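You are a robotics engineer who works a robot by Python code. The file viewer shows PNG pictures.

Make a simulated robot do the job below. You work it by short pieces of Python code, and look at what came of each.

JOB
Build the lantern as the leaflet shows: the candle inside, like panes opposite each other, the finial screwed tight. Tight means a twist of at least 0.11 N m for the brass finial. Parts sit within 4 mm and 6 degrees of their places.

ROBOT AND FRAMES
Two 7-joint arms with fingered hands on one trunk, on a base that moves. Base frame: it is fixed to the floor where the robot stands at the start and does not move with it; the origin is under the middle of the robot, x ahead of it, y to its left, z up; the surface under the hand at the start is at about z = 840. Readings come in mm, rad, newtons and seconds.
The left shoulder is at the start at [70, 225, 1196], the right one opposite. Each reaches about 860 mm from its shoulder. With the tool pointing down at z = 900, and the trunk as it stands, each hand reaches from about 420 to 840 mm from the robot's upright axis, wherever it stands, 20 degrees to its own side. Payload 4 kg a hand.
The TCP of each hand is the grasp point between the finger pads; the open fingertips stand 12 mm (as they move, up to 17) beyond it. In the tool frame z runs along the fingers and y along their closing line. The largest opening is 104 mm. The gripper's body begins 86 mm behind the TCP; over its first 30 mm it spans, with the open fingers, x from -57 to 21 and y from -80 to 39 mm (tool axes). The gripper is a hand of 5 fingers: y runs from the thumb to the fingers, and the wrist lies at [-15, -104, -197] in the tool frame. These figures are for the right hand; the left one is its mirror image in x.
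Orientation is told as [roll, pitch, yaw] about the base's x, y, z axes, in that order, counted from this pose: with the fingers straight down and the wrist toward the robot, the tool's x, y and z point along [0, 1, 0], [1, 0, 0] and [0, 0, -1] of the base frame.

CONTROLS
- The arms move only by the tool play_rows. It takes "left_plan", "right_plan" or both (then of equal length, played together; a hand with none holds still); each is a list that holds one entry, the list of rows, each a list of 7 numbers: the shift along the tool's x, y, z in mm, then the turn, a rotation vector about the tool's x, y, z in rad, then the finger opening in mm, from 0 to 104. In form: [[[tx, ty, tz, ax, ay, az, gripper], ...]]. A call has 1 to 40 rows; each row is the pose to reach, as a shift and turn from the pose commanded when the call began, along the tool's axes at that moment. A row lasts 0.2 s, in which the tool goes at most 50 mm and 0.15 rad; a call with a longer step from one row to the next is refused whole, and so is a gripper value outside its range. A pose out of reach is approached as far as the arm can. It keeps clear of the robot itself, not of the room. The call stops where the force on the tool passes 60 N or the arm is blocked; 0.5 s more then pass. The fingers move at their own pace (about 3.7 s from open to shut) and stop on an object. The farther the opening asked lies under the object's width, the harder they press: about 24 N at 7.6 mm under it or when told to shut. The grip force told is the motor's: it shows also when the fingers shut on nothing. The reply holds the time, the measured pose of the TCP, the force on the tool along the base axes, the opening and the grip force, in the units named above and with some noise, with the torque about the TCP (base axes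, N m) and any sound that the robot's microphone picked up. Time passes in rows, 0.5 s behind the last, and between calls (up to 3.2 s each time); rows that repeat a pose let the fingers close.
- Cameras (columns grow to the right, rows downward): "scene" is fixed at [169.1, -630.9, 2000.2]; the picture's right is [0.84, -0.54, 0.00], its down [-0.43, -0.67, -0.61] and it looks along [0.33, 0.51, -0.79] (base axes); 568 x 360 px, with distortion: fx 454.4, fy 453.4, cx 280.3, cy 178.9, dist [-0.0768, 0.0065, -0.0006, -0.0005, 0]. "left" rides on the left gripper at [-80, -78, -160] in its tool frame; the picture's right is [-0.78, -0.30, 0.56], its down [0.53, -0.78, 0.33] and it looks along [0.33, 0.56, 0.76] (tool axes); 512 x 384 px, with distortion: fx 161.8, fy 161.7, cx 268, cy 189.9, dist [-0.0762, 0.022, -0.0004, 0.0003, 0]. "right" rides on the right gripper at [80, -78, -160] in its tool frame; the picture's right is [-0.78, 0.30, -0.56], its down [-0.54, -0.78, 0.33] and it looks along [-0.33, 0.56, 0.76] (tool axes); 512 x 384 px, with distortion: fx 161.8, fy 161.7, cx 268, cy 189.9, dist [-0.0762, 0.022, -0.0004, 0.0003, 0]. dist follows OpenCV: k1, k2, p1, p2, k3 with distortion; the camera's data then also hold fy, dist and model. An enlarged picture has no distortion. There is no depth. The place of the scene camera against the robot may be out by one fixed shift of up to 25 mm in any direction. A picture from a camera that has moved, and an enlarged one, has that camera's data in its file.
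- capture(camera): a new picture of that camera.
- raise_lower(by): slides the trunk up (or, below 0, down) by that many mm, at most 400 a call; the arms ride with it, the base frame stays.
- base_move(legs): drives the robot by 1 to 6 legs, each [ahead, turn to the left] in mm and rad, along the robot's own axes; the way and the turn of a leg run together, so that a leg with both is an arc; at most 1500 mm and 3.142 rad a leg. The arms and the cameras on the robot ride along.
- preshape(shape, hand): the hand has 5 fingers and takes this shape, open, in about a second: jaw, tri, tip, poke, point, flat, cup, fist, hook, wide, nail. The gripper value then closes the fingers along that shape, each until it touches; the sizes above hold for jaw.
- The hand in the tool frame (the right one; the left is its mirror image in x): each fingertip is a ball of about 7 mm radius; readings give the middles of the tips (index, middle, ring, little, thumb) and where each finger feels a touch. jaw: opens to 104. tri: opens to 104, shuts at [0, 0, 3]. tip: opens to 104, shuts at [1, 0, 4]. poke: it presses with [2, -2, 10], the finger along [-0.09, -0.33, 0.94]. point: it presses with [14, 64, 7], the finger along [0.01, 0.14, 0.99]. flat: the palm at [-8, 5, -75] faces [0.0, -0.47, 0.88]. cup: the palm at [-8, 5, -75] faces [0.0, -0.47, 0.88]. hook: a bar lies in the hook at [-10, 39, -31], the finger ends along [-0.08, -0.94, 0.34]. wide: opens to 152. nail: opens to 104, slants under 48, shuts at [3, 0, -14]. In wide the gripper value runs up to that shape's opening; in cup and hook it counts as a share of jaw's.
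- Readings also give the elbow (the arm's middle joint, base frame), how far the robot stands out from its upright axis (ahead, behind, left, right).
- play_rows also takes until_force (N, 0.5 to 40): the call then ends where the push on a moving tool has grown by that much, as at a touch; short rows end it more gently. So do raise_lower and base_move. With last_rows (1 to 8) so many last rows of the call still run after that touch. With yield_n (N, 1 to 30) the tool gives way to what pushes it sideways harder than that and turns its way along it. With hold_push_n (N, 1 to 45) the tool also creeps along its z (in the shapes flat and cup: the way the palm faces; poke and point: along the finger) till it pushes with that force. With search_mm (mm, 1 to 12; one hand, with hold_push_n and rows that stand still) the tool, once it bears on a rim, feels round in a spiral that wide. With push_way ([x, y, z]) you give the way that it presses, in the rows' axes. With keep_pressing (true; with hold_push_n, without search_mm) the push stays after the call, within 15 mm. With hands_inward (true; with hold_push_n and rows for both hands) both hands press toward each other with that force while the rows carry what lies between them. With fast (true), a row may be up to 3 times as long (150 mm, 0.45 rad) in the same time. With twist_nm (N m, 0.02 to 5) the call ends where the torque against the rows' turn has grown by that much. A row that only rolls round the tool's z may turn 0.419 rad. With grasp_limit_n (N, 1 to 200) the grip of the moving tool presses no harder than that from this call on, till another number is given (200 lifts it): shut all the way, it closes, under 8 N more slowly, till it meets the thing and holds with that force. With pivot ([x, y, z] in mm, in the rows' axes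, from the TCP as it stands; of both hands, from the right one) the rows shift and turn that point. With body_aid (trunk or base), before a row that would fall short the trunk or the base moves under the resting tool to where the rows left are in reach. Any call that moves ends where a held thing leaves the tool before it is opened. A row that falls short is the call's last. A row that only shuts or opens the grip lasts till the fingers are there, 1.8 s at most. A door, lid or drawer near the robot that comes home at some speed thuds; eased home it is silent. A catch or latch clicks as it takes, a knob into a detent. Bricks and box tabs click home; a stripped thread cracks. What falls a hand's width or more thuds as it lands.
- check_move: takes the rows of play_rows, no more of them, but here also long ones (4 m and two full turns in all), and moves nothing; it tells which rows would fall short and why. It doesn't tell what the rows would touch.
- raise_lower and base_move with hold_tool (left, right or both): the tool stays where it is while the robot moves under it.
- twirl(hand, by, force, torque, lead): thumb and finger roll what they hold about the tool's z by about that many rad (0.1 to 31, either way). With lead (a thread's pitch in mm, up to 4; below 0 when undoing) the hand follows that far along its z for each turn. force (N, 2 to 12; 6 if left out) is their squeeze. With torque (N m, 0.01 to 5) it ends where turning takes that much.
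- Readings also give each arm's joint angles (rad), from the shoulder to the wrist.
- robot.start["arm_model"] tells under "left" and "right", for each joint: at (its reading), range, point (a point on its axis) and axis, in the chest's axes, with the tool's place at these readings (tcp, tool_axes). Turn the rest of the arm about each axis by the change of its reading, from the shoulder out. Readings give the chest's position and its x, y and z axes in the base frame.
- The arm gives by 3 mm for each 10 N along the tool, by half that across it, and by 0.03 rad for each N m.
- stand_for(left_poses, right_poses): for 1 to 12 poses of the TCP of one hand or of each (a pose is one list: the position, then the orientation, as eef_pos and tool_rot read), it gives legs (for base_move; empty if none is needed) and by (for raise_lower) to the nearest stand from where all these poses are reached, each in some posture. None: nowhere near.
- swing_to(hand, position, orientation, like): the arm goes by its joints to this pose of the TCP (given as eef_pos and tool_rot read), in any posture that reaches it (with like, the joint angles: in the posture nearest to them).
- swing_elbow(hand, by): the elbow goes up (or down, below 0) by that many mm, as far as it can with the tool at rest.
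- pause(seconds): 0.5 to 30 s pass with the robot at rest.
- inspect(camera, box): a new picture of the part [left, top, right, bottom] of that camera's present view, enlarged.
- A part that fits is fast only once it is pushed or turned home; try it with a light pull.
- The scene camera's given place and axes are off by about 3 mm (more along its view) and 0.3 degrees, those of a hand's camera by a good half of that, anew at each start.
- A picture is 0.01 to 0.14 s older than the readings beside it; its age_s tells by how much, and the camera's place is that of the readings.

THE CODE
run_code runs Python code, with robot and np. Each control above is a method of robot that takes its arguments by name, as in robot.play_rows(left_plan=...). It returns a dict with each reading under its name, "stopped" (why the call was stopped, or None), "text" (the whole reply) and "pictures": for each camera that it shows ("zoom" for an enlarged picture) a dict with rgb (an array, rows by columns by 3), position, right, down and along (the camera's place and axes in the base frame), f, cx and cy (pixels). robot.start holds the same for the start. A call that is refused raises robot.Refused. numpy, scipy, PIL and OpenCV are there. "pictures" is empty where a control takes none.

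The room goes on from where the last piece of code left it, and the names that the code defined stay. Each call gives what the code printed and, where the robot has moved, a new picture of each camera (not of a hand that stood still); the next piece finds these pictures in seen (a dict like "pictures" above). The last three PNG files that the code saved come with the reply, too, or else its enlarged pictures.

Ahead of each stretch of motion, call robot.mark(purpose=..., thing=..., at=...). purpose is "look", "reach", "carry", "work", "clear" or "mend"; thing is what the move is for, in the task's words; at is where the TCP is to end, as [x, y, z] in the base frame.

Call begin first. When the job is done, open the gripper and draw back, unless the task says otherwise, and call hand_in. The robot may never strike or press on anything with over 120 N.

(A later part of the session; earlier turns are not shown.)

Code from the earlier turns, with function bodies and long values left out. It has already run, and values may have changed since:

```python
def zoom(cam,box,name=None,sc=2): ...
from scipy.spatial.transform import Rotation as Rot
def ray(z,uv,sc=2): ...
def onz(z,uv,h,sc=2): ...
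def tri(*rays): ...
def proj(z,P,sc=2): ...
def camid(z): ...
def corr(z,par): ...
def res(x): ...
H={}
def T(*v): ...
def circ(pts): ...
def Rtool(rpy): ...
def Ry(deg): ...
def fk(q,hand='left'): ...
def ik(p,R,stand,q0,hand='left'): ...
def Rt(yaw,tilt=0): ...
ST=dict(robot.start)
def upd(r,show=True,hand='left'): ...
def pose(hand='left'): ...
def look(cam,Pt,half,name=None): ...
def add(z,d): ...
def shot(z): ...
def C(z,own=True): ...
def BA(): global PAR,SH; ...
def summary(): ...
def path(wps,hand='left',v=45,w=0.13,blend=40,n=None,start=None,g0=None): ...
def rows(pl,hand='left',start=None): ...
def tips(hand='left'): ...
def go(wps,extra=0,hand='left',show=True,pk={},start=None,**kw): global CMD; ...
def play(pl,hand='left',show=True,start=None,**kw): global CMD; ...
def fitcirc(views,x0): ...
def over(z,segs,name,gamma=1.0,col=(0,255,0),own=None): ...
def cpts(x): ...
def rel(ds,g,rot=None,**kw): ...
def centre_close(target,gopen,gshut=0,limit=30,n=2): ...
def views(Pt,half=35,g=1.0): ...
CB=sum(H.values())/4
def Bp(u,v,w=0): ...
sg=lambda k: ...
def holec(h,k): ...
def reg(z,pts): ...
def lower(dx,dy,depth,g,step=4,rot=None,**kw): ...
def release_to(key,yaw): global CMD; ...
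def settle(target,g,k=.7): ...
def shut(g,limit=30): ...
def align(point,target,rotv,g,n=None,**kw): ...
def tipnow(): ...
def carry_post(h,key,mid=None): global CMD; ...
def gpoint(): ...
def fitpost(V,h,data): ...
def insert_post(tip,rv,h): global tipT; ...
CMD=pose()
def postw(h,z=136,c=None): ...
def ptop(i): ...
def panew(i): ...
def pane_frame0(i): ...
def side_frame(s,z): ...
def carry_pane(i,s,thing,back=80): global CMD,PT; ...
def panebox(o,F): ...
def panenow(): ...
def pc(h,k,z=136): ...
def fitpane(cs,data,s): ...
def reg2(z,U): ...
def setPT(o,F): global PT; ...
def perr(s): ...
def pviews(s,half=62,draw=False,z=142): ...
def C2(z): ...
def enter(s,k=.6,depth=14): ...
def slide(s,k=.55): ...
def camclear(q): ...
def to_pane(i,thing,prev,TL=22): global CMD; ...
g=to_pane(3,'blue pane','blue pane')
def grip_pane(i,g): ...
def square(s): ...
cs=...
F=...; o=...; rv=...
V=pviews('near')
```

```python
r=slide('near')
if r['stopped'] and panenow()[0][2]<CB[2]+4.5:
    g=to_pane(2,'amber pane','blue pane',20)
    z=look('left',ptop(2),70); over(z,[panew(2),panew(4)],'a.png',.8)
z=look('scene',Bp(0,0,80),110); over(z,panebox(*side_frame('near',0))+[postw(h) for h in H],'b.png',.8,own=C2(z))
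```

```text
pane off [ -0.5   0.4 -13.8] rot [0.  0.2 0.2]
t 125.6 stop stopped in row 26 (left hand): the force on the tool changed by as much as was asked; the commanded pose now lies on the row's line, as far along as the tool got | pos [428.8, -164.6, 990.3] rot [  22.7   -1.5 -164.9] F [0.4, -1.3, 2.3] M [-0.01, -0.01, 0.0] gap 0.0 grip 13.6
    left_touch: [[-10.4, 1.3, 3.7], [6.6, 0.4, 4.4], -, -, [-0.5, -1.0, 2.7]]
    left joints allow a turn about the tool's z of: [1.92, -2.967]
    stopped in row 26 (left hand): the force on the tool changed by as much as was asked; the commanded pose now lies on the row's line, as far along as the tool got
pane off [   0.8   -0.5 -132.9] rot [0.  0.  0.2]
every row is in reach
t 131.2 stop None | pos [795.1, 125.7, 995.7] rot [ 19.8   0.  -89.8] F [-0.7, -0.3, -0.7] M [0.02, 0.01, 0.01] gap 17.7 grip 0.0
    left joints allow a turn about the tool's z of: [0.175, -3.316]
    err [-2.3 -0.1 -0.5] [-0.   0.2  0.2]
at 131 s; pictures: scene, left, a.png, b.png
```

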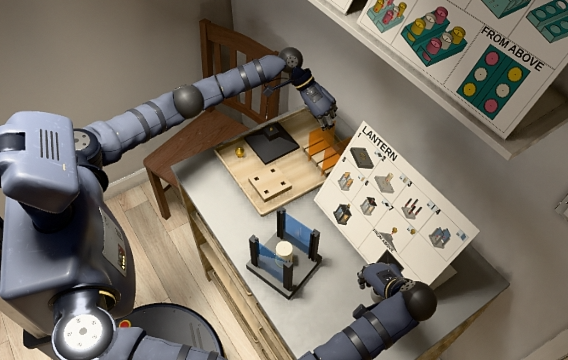

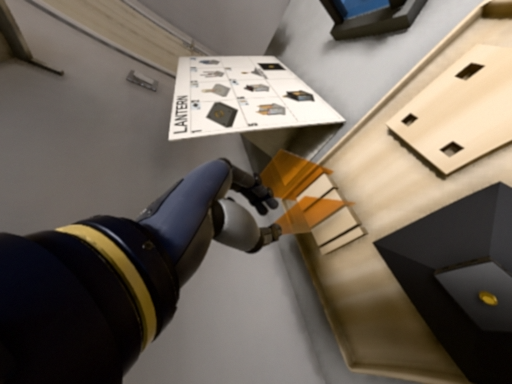

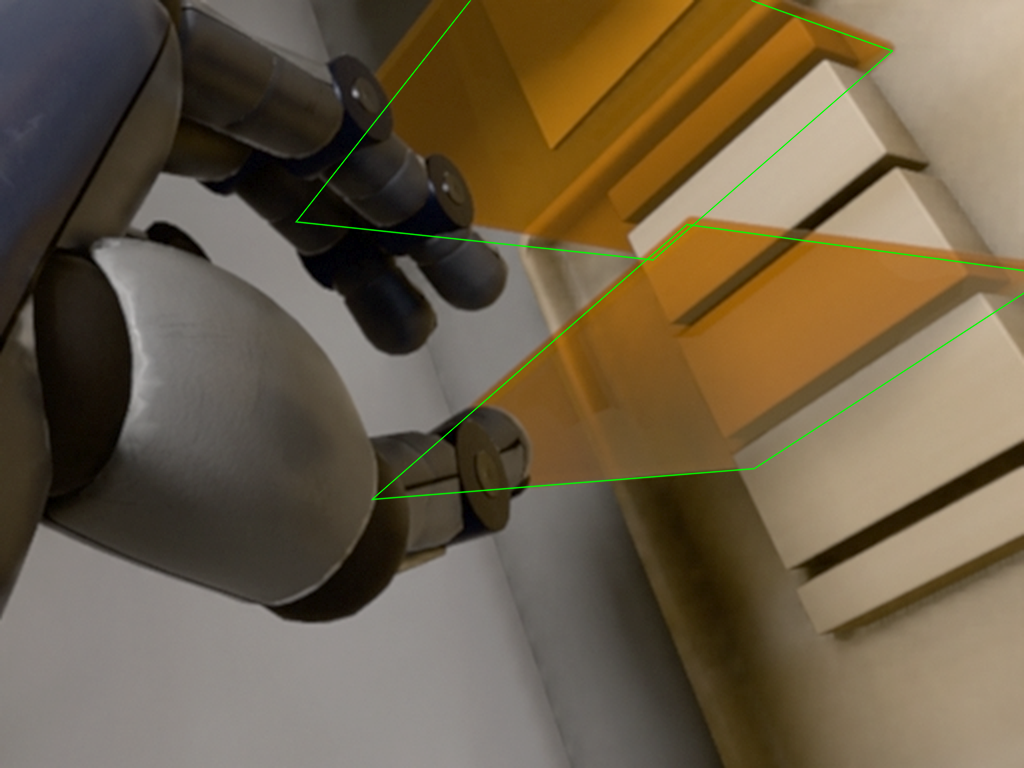

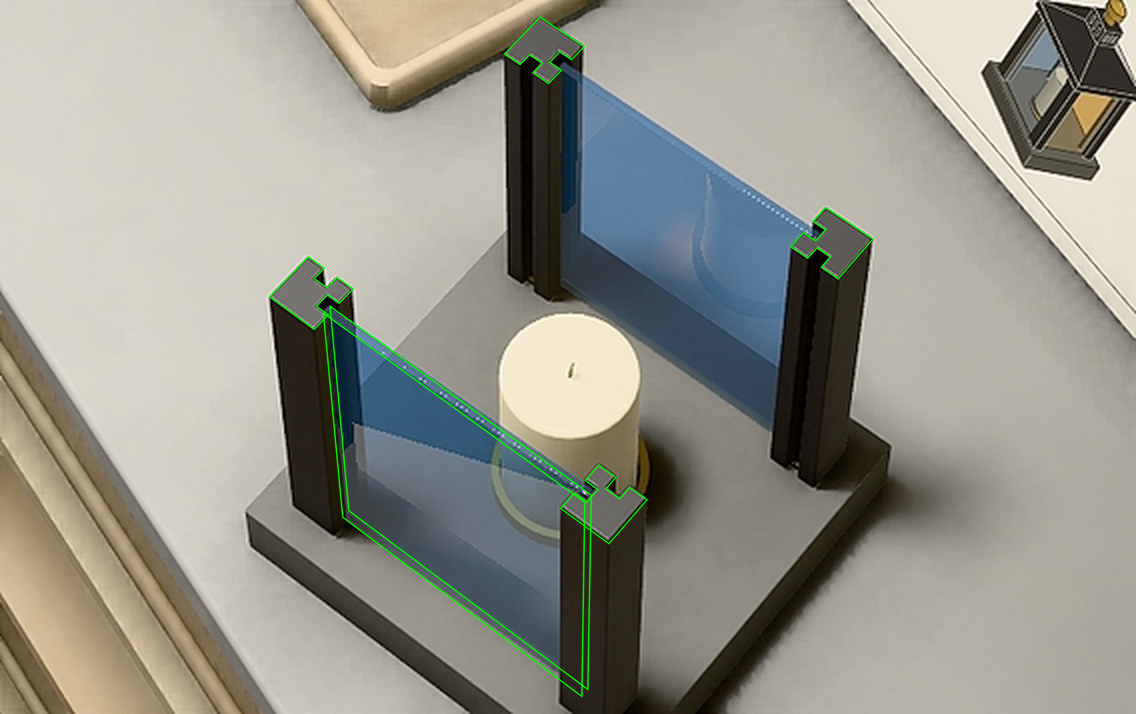

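```python
def carry_pane(i,s,thing,back=80):
    global CMD,PT
    CMD=pose(); p,R=CMD; o,F=pane_frame0(i)
    dR=Rot.from_rotvec(F@np.radians([2.3,0,3.4])).as_matrix(); gp=gpoint(); o=gp+dR@(o-gp); F=dR@F
    PT=(R.T@(o-p),R.T@F)
    o2,F2=side_frame(s,136+8); R2=F2@PT[1].T; t=o2-R2@PT[0]
    robot.mark(purpose='carry',thing=thing,at=(t-[0,0,144]).tolist())
    w=[(p+[0,0,35],R,0,2.2),(p+[-back,0,165],R,0),(t+[0,0,30],R2,0),(t,R2,0,2)]
    pl=path(w,start=CMD,blend=25,v=40,w=.12); tx=robot.check_move(left_plan=[rows(pl+[(t-[0,0,k],R2,0) for k in (50,100,150)],start=CMD)])['text']; print(tx.split('\n')[0],t)
    if tx.startswith('every'): play(pl+[pl[-1]]); print(ST['left_fingertips'])
if grip_pane(2,g):
    carry_pane(2,'right','amber pane')
    V=pviews('right')
```

```text
t 132.5 stop None | pos [797.7, 126.2, 966.0] rot [ 19.8   0.  -89.8] F [-0.6, -0.1, -0.4] M [0.02, 0.02, 0.02] gap 11.6 grip 0.1
    left joints allow a turn about the tool's z of: [0.175, -3.316]
    err [-1.3  0.3 -2.7] [-0.   0.2  0.2]
[ 0.3  0.4 -2.2]
t 133.4 stop None | pos [797.6, 126.1, 966.5] rot [ 19.9   0.  -89.8] F [0.9, -0.1, 0.2] M [0.01, 0.02, 0.03] gap 0.0 grip 13.6
    left_mean force: [-0.01, 0.02, 0.11]
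    left_touch: [[-8.8, 1.9, 5.3], [9.3, 1.1, 3.9], -, -, [-0.1, -1.9, 2.3]]
    right_mean force: [0.27, 0.1, -0.14]
    left joints allow a turn about the tool's z of: [0.175, -3.316]
    err [-1.4  0.2 -2.2] [-0.   0.1  0.2]
[[-8.5, 5.6, 3.5], [9.0, 6.2, 3.3], [24.7, -6.7, -55.8], [36.1, -8.0, -62.0], [-0.5, -7.9, 4.1]]
every row is in reach [ 497.7 -197.4 1131.4]
t 137.8 stop None | pos [496.1, -194.1, 1131.7] rot [ 19.9  -1.1 -74.9] F [0.4, -0.3, -1.1] M [-0.02, 0.0, 0.03] gap 0.0 grip 14.2
    left_touch: [[-10.2, 1.9, 3.8], [10.0, 2.3, 3.3], -, -, [0.0, -1.5, 3.1]]
    left joints allow a turn about the tool's z of: [2.269, -2.269]
    err [-1.6  3.3  0.3] [-0.2 -0.1 -0.4]
[[-9.5, 5.2, 3.7], [10.3, 6.7, 3.9], [25.0, -4.1, -65.6], [36.3, -4.6, -71.1], [1.0, -7.1, 2.8]]
at 138 s; pictures: scene, left, a.png, b.png, c.png
```

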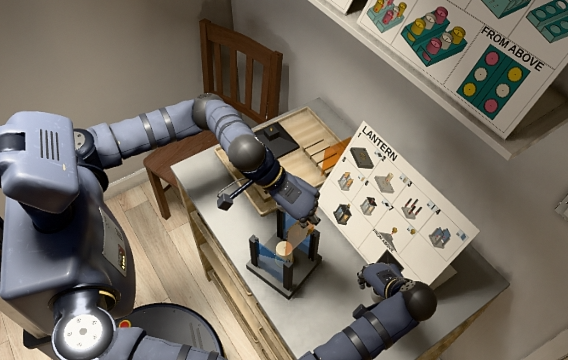

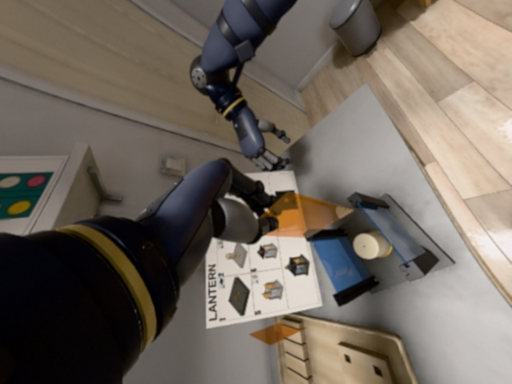

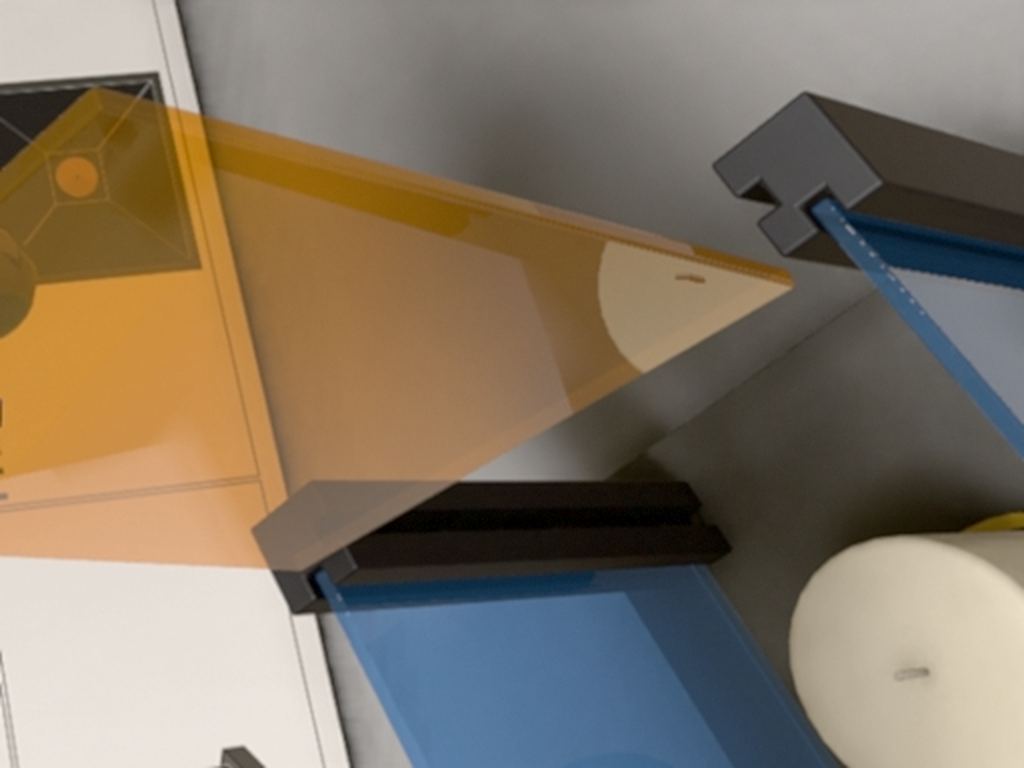

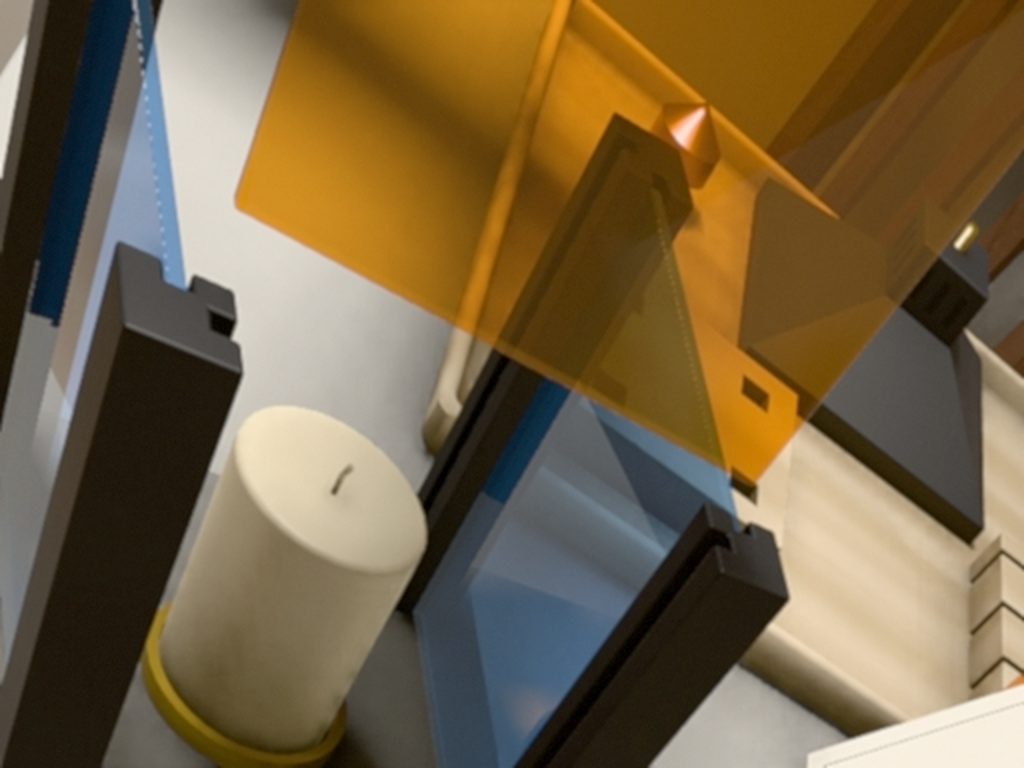

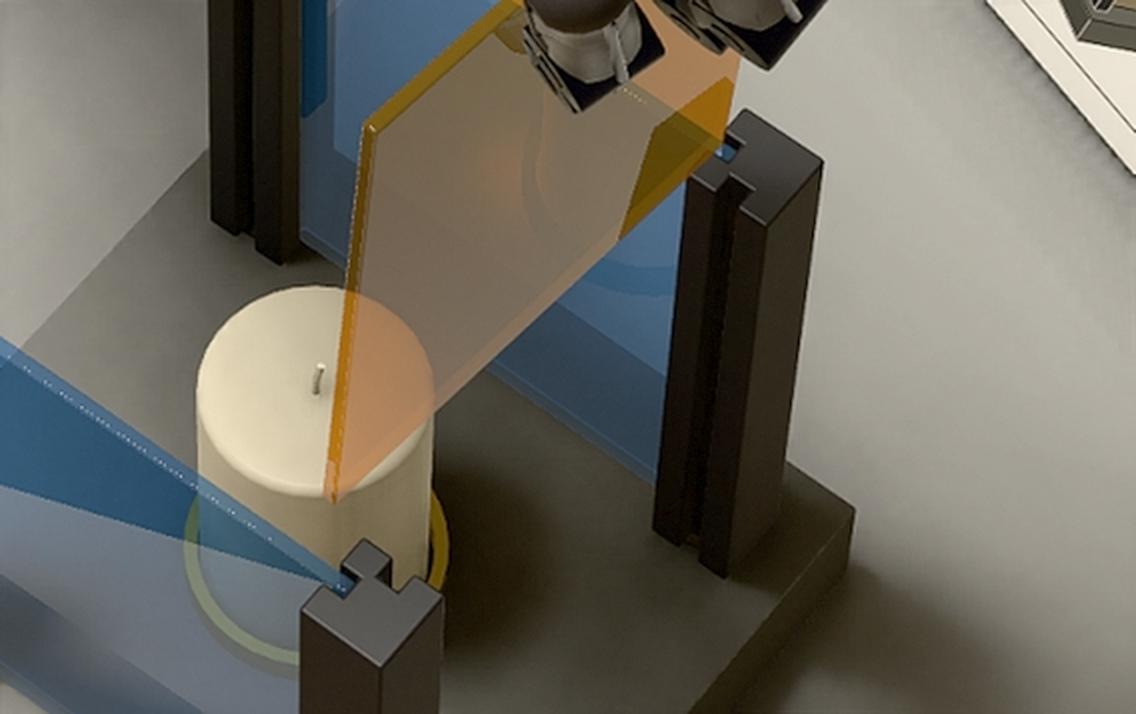

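```python
SR=[(746,109),(824,162),(765,227),(686,177),(364,537),(301,609),(381,668),(443,598)]
cs=[reg2(V[0],[(806,91),(885,184),(786,260),(711,166),(294,615),(251,531),(312,481),(358,566)]),reg2(V[1],[(118,240),(125,326),(244,376),(234,292),(704,502),(722,575),(790,600),(615,113)]),reg2(V[2],SR)]
o,F,rv=fitpane(cs,[[((-1,-1,1),(97,87)),((-1,1,0),(797,286)),((-1,-1,0),(788,270)),((1,1,0),(304,571)),((1,1,0),(1,1,1),(0,555)),((-1,1,0),(1,1,0),(458,482))],
 [((1,-1,0),(757,486)),((-1,-1,0),(233,208)),((-1,1,0),(-1,1,1),(299,0)),((1,-1,0),(1,-1,1),(903,304))],
 [((-1,-1,0),(335,505)),((-1,1,0),(324,497)),((-1,1,1),(363,123)),((1,-1,0),(724,148))]],'right')
if np.linalg.norm(rv)<.25: V=square('right')
```

```text
reg left [-2.7 -1.1] res 3.4
  reg right [-1.5 -0.3] res 2.8
  reg scene [-0.2 -0.6] res 3.6
off (along,across,up) [ 0.6 10.1  9.9] rot [ 3.6 -0.4 -5.6] dims [ 49.3 132.2] res [-0.4  0.1  0.6  0.7 -1.5 -1.6 -1.9 -0.3  1.4 -0.6 -4.2  2.5  1.6  0.4 -0.4  1.5 -1.4  1.7 -3.  -1.9 -0.5  0.8 -0.2 -0.9  2.7  0.1 -0.1]
t 138.9 stop None | pos [497.8, -196.4, 1126.3] rot [ 19.4  -4.6 -69.1] F [-0.2, -0.1, -0.6] M [-0.01, 0.02, 0.02] gap 0.0 grip 13.7
    left_touch: [[-9.6, 0.7, 4.2], [10.4, 1.3, 3.1], -, -, [-0.4, -2.5, 2.6]]
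    left joints allow a turn about the tool's z of: [2.443, -2.269]
    err [-1.1  2.4  0.6] [-0.3  0.1 -0.2]
point err [ 0.2 -0.9  0.3]
pane off [-0.1  0.1  4.3] rot [0.  0.2 0.2]
at 139 s; pictures: scene, left, a.png, b.png, c.png
```

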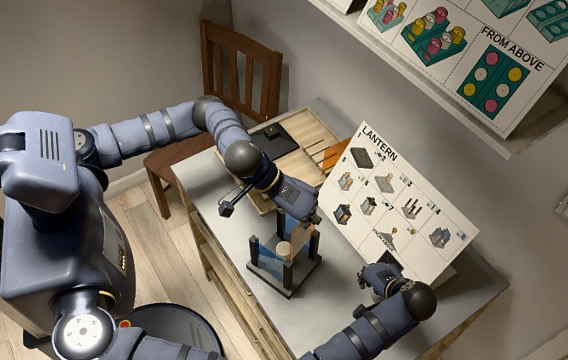

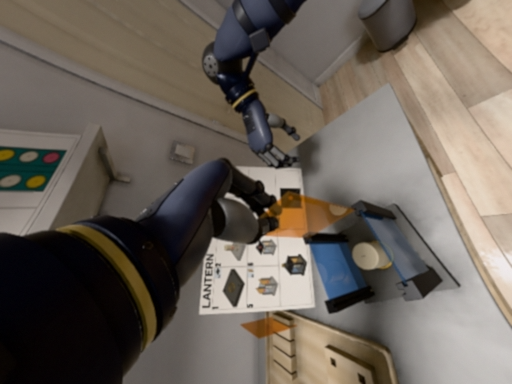

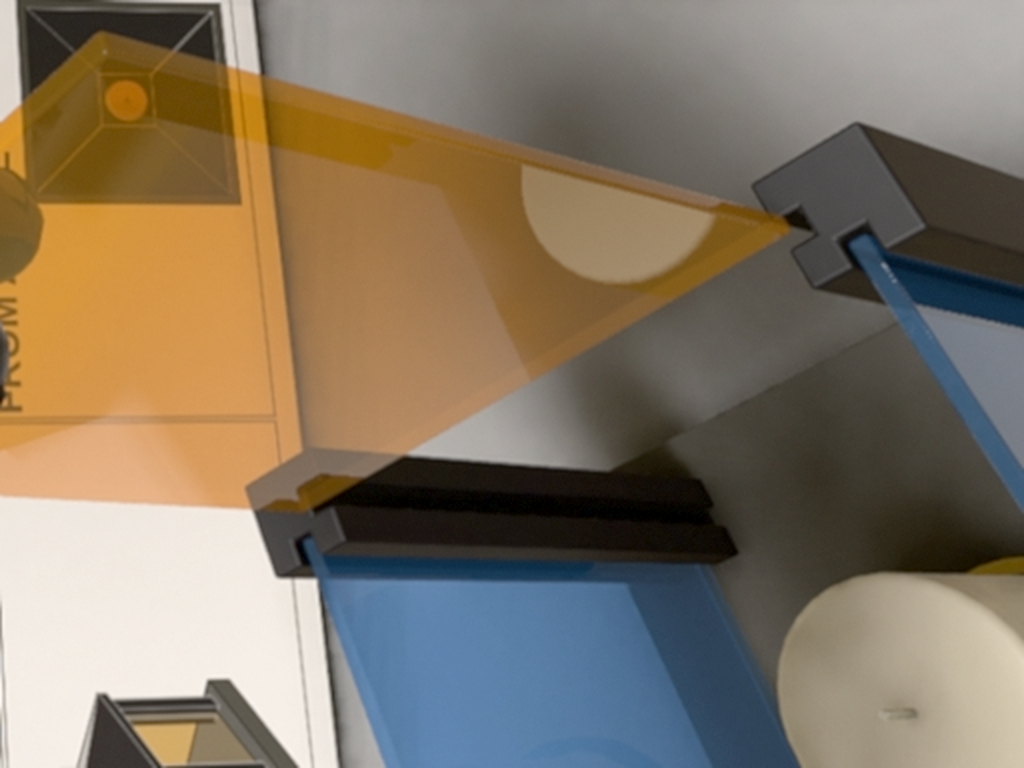

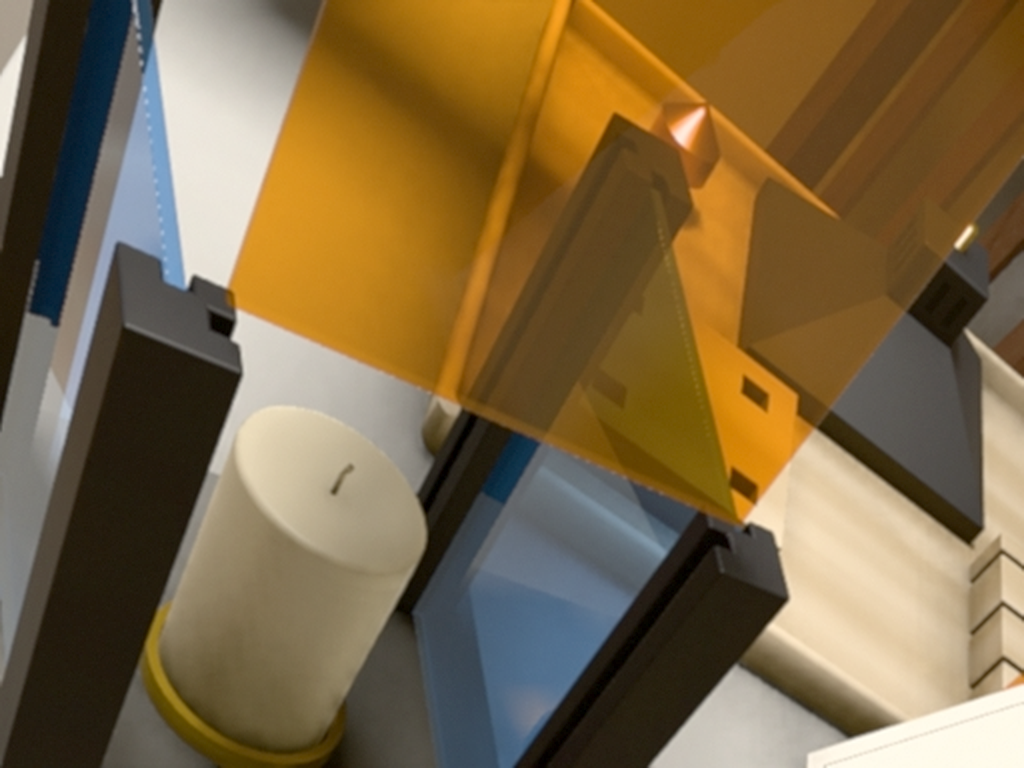

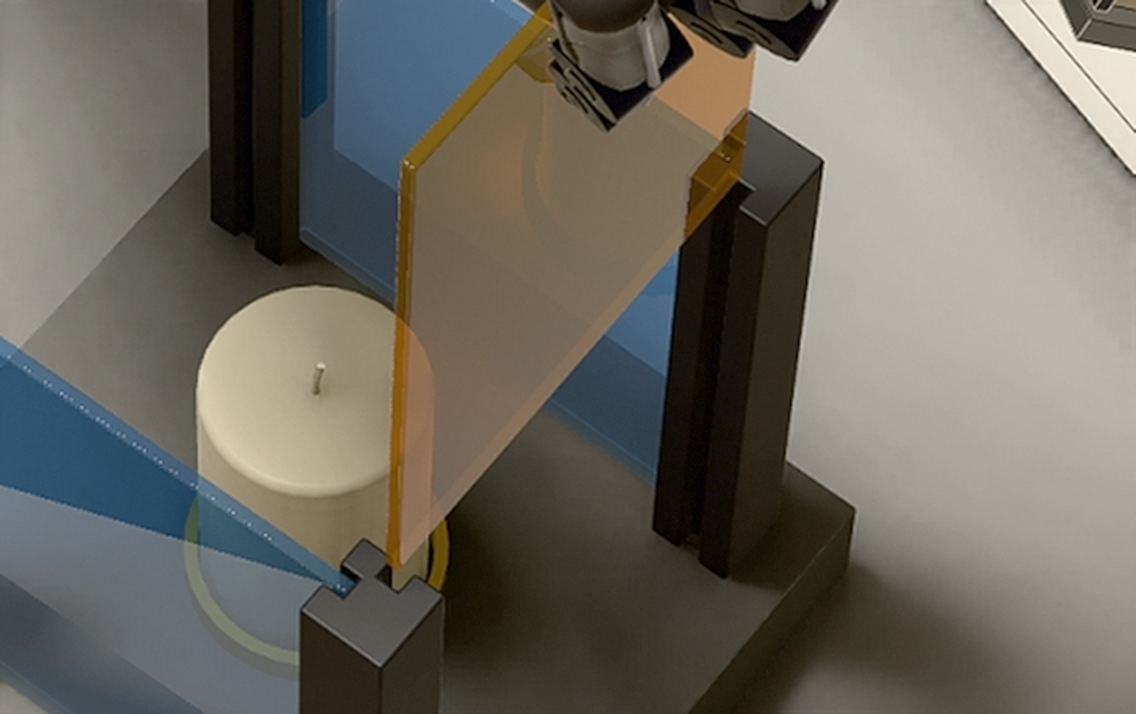

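```python
cs=[reg2(V[0],[(859,121),(926,227),(814,290),(750,186),(278,579),(245,488),(307,448),(346,541)]),reg2(V[1],[(118,240),(125,326),(244,376),(234,292),(722,575),(790,600),(615,113)]),reg2(V[2],SR)]
o,F,rv=fitpane(cs,[[((-1,-1,1),(100,29)),((-1,1,0),(793,228)),((-1,-1,0),(-1,-1,1),(600,165)),((1,1,0),(309,512)),((1,1,0),(1,1,1),(0,496)),((-1,1,0),(1,1,0),(405,455))],
 [((1,-1,0),(739,527)),((-1,-1,0),(224,304)),((-1,1,0),(-1,1,1),(326,0)),((1,-1,0),(1,-1,1),(907,310))],
 [((-1,-1,0),(399,572)),((-1,1,0),(387,563)),((-1,1,1),(401,160)),((1,-1,0),(739,178))]],'right')
setPT(o,F)
enter('right'); V=pviews('right')
```

```text
reg left [-9.7  0.4] res 3.2
  reg right [-1.8 -0.2] res 2.8
  reg scene [-0.2 -0.6] res 3.6
off (along,across,up) [-0.3  0.5  4.5] rot [0.2 0.3 0.4] dims [ 49.2 132.1] res [-0.8  0.7 -2.2  1.5 -1.5 -3.2  0.8  1.4 -0.1 -1.4  0.6  3.2  0.3  1.3  1.  -0.8  1.3 -2.7  0.3 -0.1  1.2  0.8  1.7  2.4 -0.4 -0.4]
pane off [-0.3  0.5  4.5] rot [0.2 0.3 0.4]
t 140.7 stop None | pos [498.4, -196.8, 1108.1] rot [ 19.4  -4.6 -69.2] F [-0.3, -0.3, -1.3] M [-0.04, 0.02, -0.03] gap 0.0 grip 13.5
    left_touch: [[-7.8, 0.7, 4.0], [9.8, 2.1, 2.4], -, -, [0.7, -1.9, 2.8]]
    left joints allow a turn about the tool's z of: [2.443, -2.269]
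    err [-0.8  2.2  0.9] [-0.3  0.1 -0.3]
pane off [  0.1  -0.1 -13.7] rot [0.2 0.3 0.3]
at 141 s; pictures: scene, left, a.png, b.png, c.png
```

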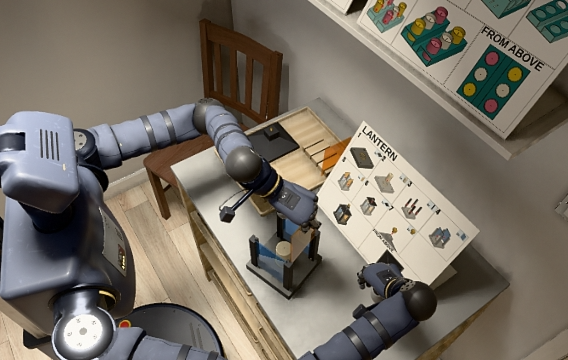

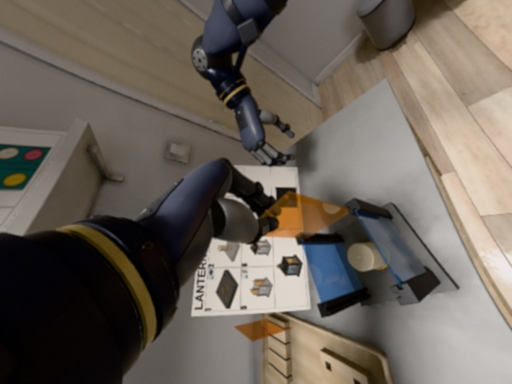

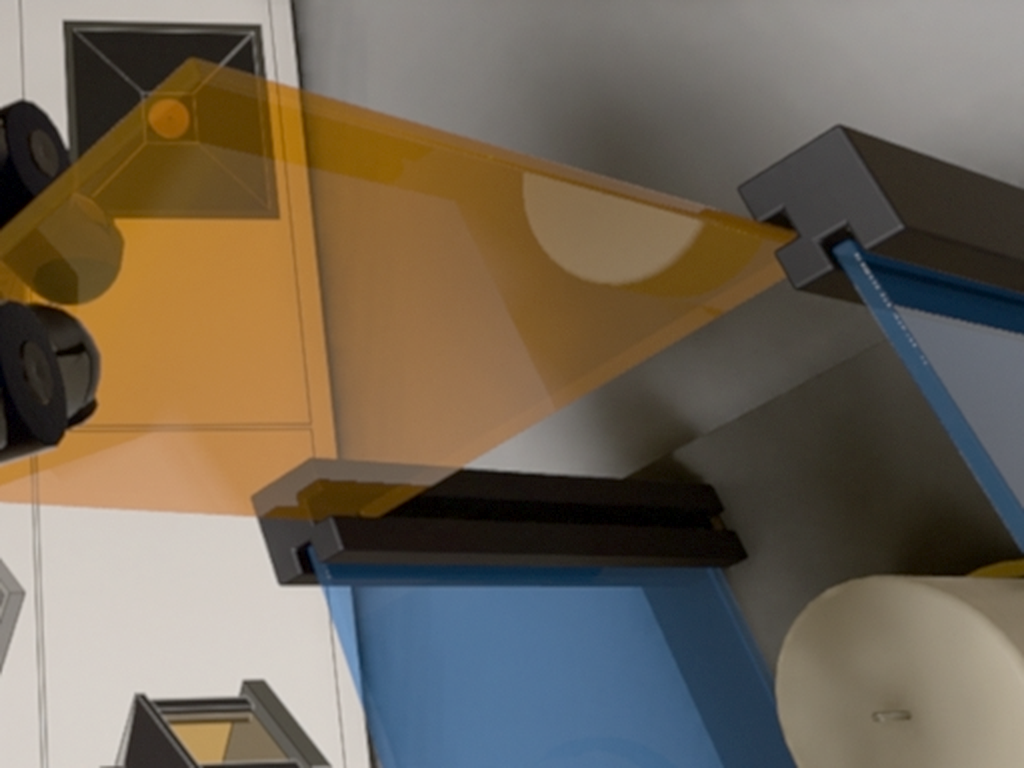

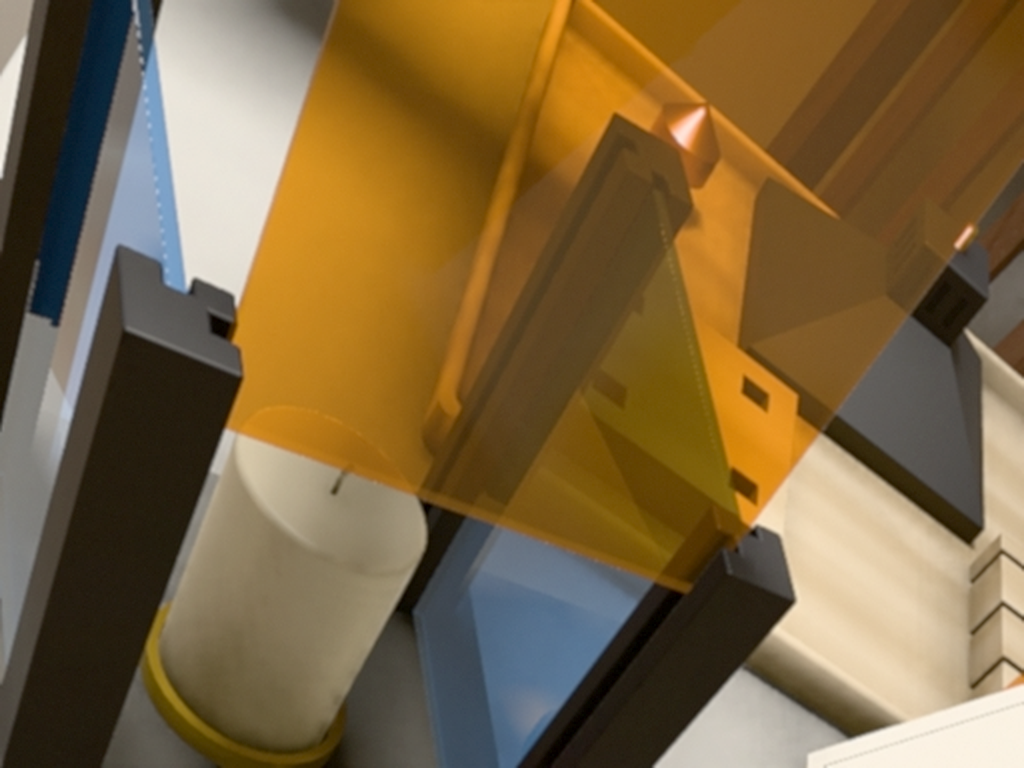

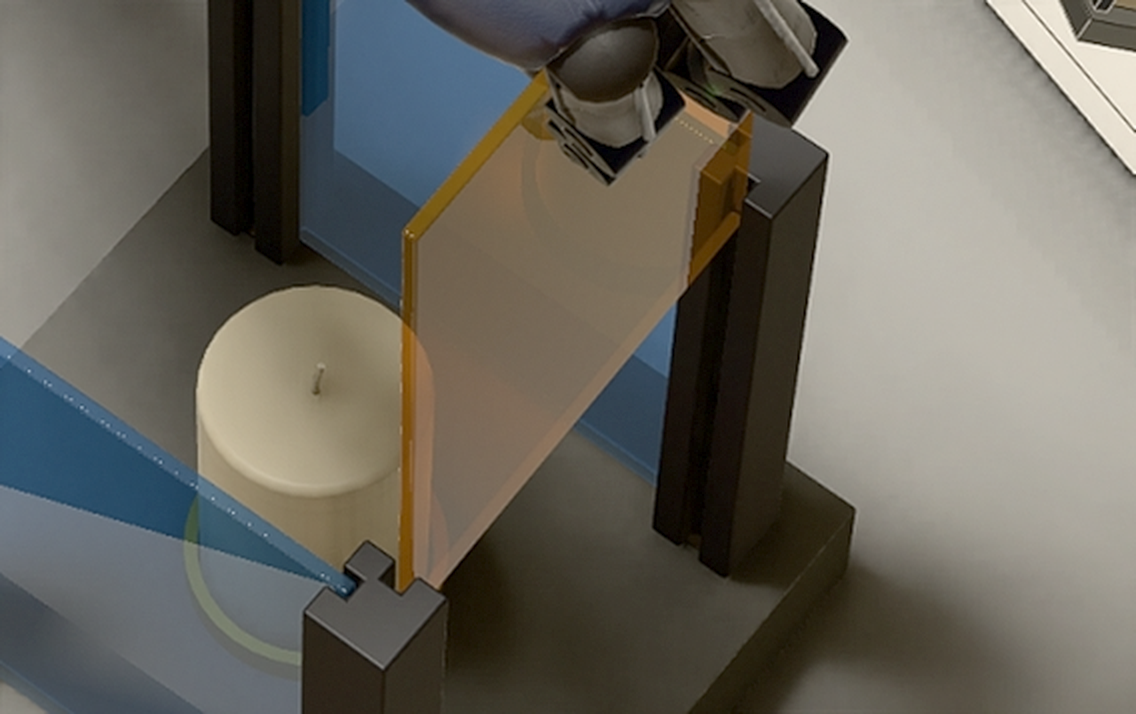

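```python
W=[look(c,Bp(-48,-55,134),16) for c in ('left','right','scene')]
for z,n in zip(W,'abc'): over(z,[],n+'.png',.6)
```

```text
at 141 s; pictures: a.png, b.png, c.png
```

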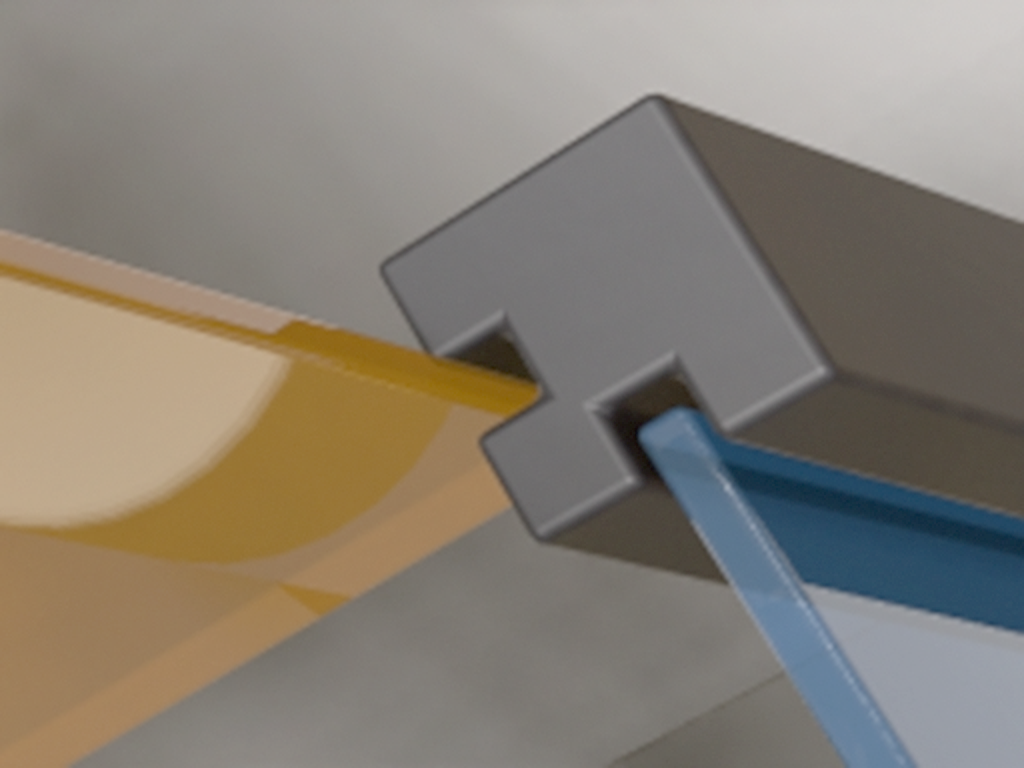

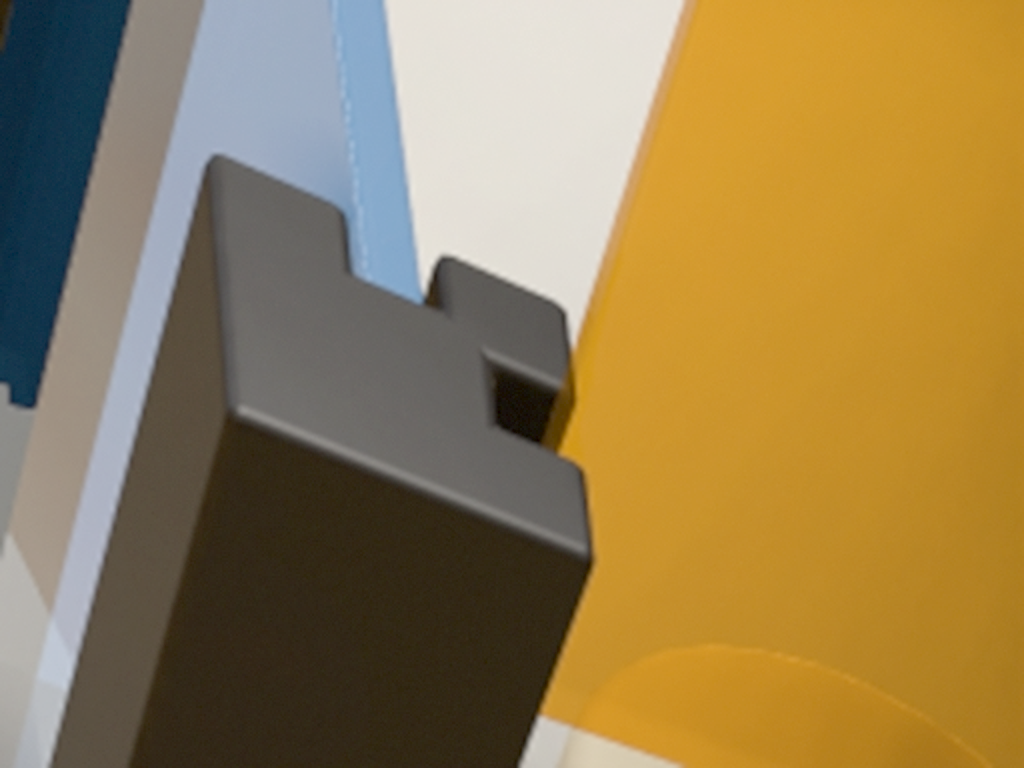

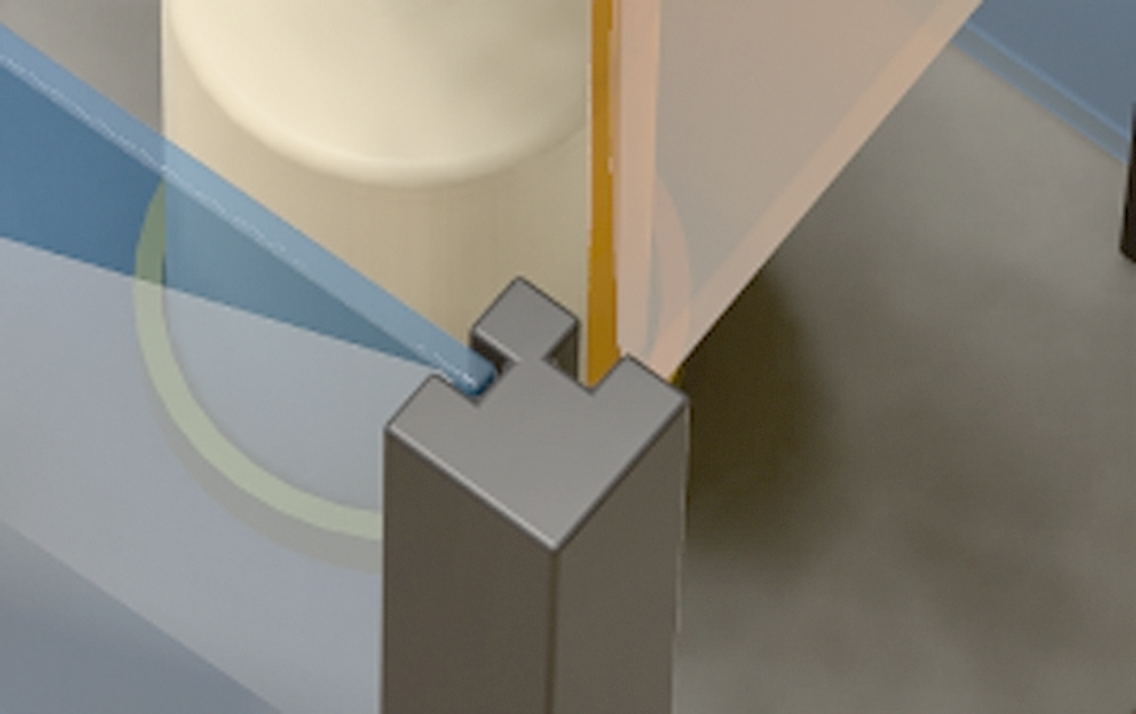

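```python
cs=[reg2(V[0],[(838,124),(906,228),(796,290),(736,188)]),C2(V[1]),C2(V[2])]
o,F,rv=fitpane(cs,[[((-1,-1,1),(190,56)),((-1,-1,0),(-1,-1,1),(700,203)),((1,1,0),(377,518)),((1,1,0),(1,1,1),(0,500)),((-1,1,0),(1,1,0),(464,467)),((-1,1,0),(1,1,0),(784,281))],
 [((1,-1,0),(688,595)),((-1,-1,0),(1,-1,0),(228,429)),((-1,1,0),(-1,1,1),(336,0)),((-1,1,0),(-1,1,1),(240,303)),((1,-1,0),(1,-1,1),(912,314))],
 [((-1,1,0),(-1,1,1),(397,570)),((-1,1,1),(403,231)),((1,-1,0),(739,228)),((-1,-1,0),(1,-1,0),(550,468))]],'right')
for z,c,n in zip(V,cs,'abc'): over(z,panebox(o,F)+[postw(h) for h in H],n+'.png',.75,own=c)
```

```text
reg left [ 0.1 -2.6] res 0.8
off (along,across,up) [  1.5  -0.1 -15. ] rot [ 0.2 -0.7  0.7] dims [ 48.6 131.8] res [-1.3  1.8  0.3 -3.2  2.9 -1.   0.5 -2.1  1.9  4.2 -3.1  0.3  3.1  6.5  0.6  0.3  1.1  0.2  0.6  9.2  2.9 -3.4 -1. ]
at 141 s; pictures: a.png, b.png, c.png
```

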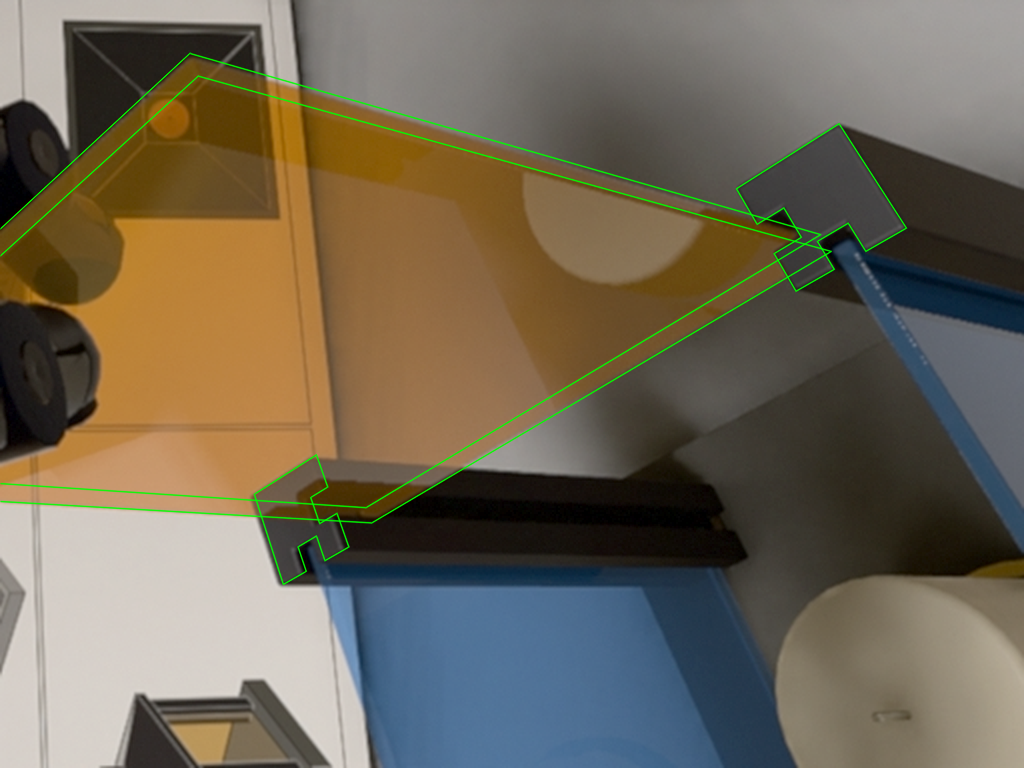

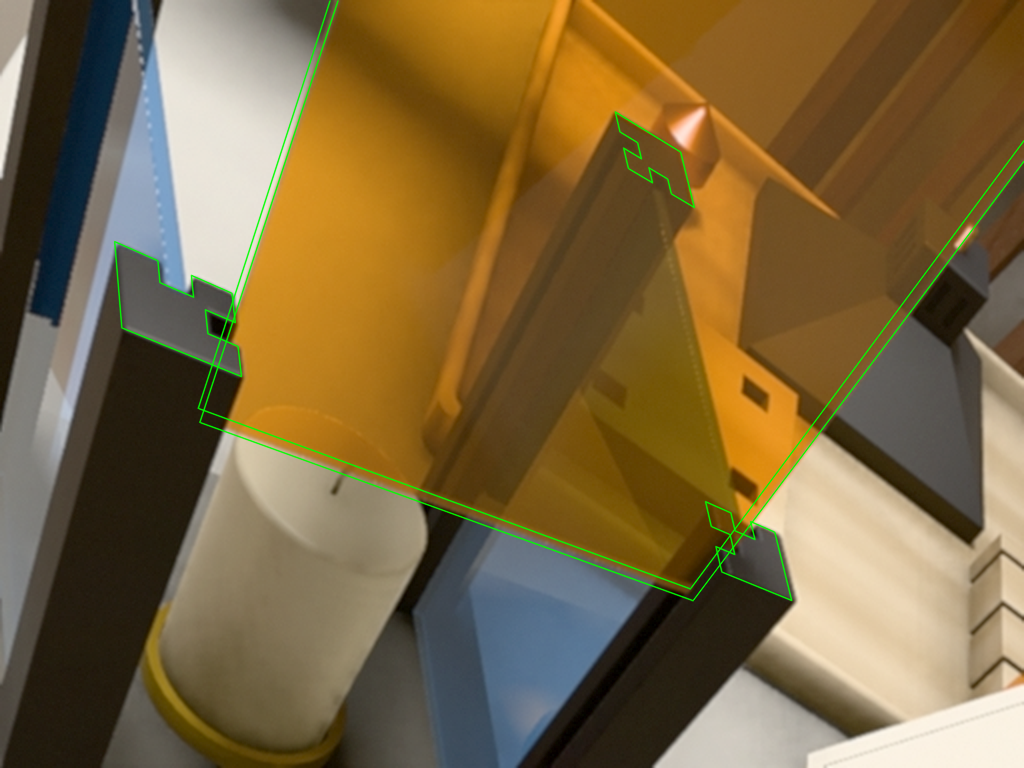

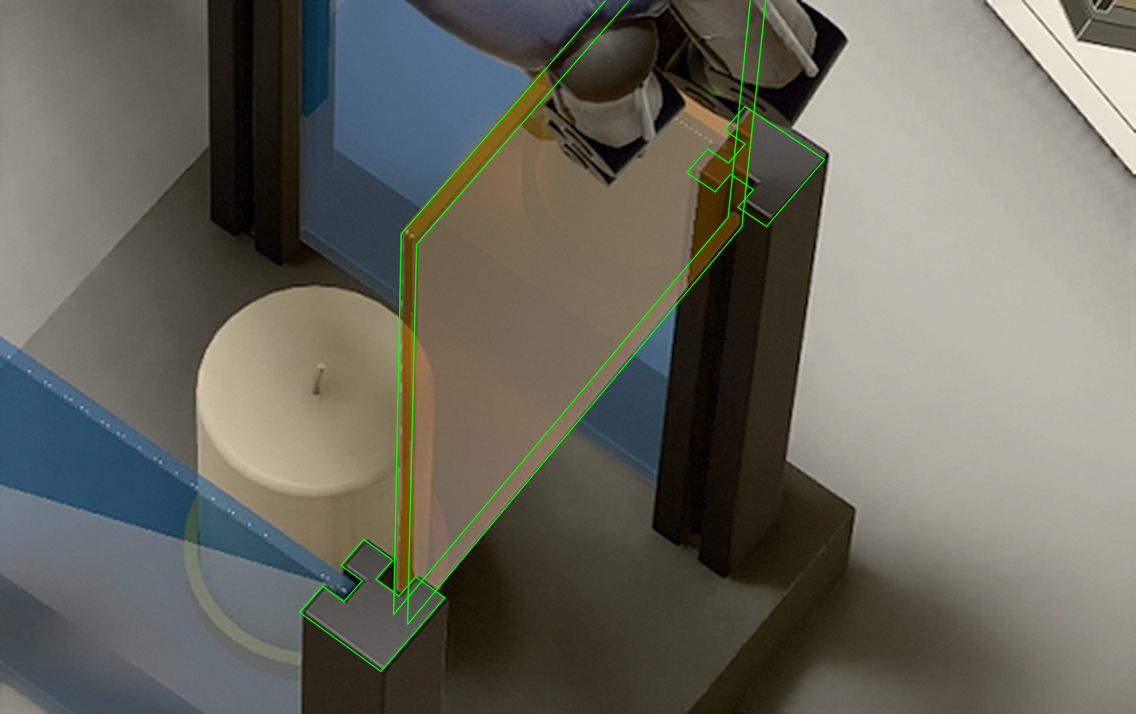

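```python
setPT(o,F); F2=side_frame('right',0)[1]
align(o,o+F2@[-2.3,.8,-6],F2@np.radians([0,.8,-.5]),0,n=3,until_force=3); perr('right')
W=[look(c,Bp(-48,-55,134),16) for c in ('right',)]
over(W[0],[],'a.png',.6)
z=look('scene',Bp(0,-55,142),62); over(z,[postw(h) for h in H],'b.png',.7,own=C2(z))
```

```text
t 141.6 stop None | pos [499.2, -196.9, 1100.5] rot [ 18.6  -4.5 -69.3] F [-0.3, -0.3, -0.3] M [-0.04, 0.0, -0.03] gap 0.0 grip 13.7
    left_touch: [[-7.7, 1.4, 3.5], [9.8, 1.7, 3.6], -, -, [0.3, -2.2, 3.0]]
    left joints allow a turn about the tool's z of: [2.443, -2.443]
    err [ 0.9  1.5 -0.7] [-0.2  0.   0.1]
point err [ 1.7 -0.5 -1.6]
pane off [  0.6  -0.3 -22.6] rot [0.3 0.1 0.6]
at 142 s; pictures: scene, left, a.png, b.png
```

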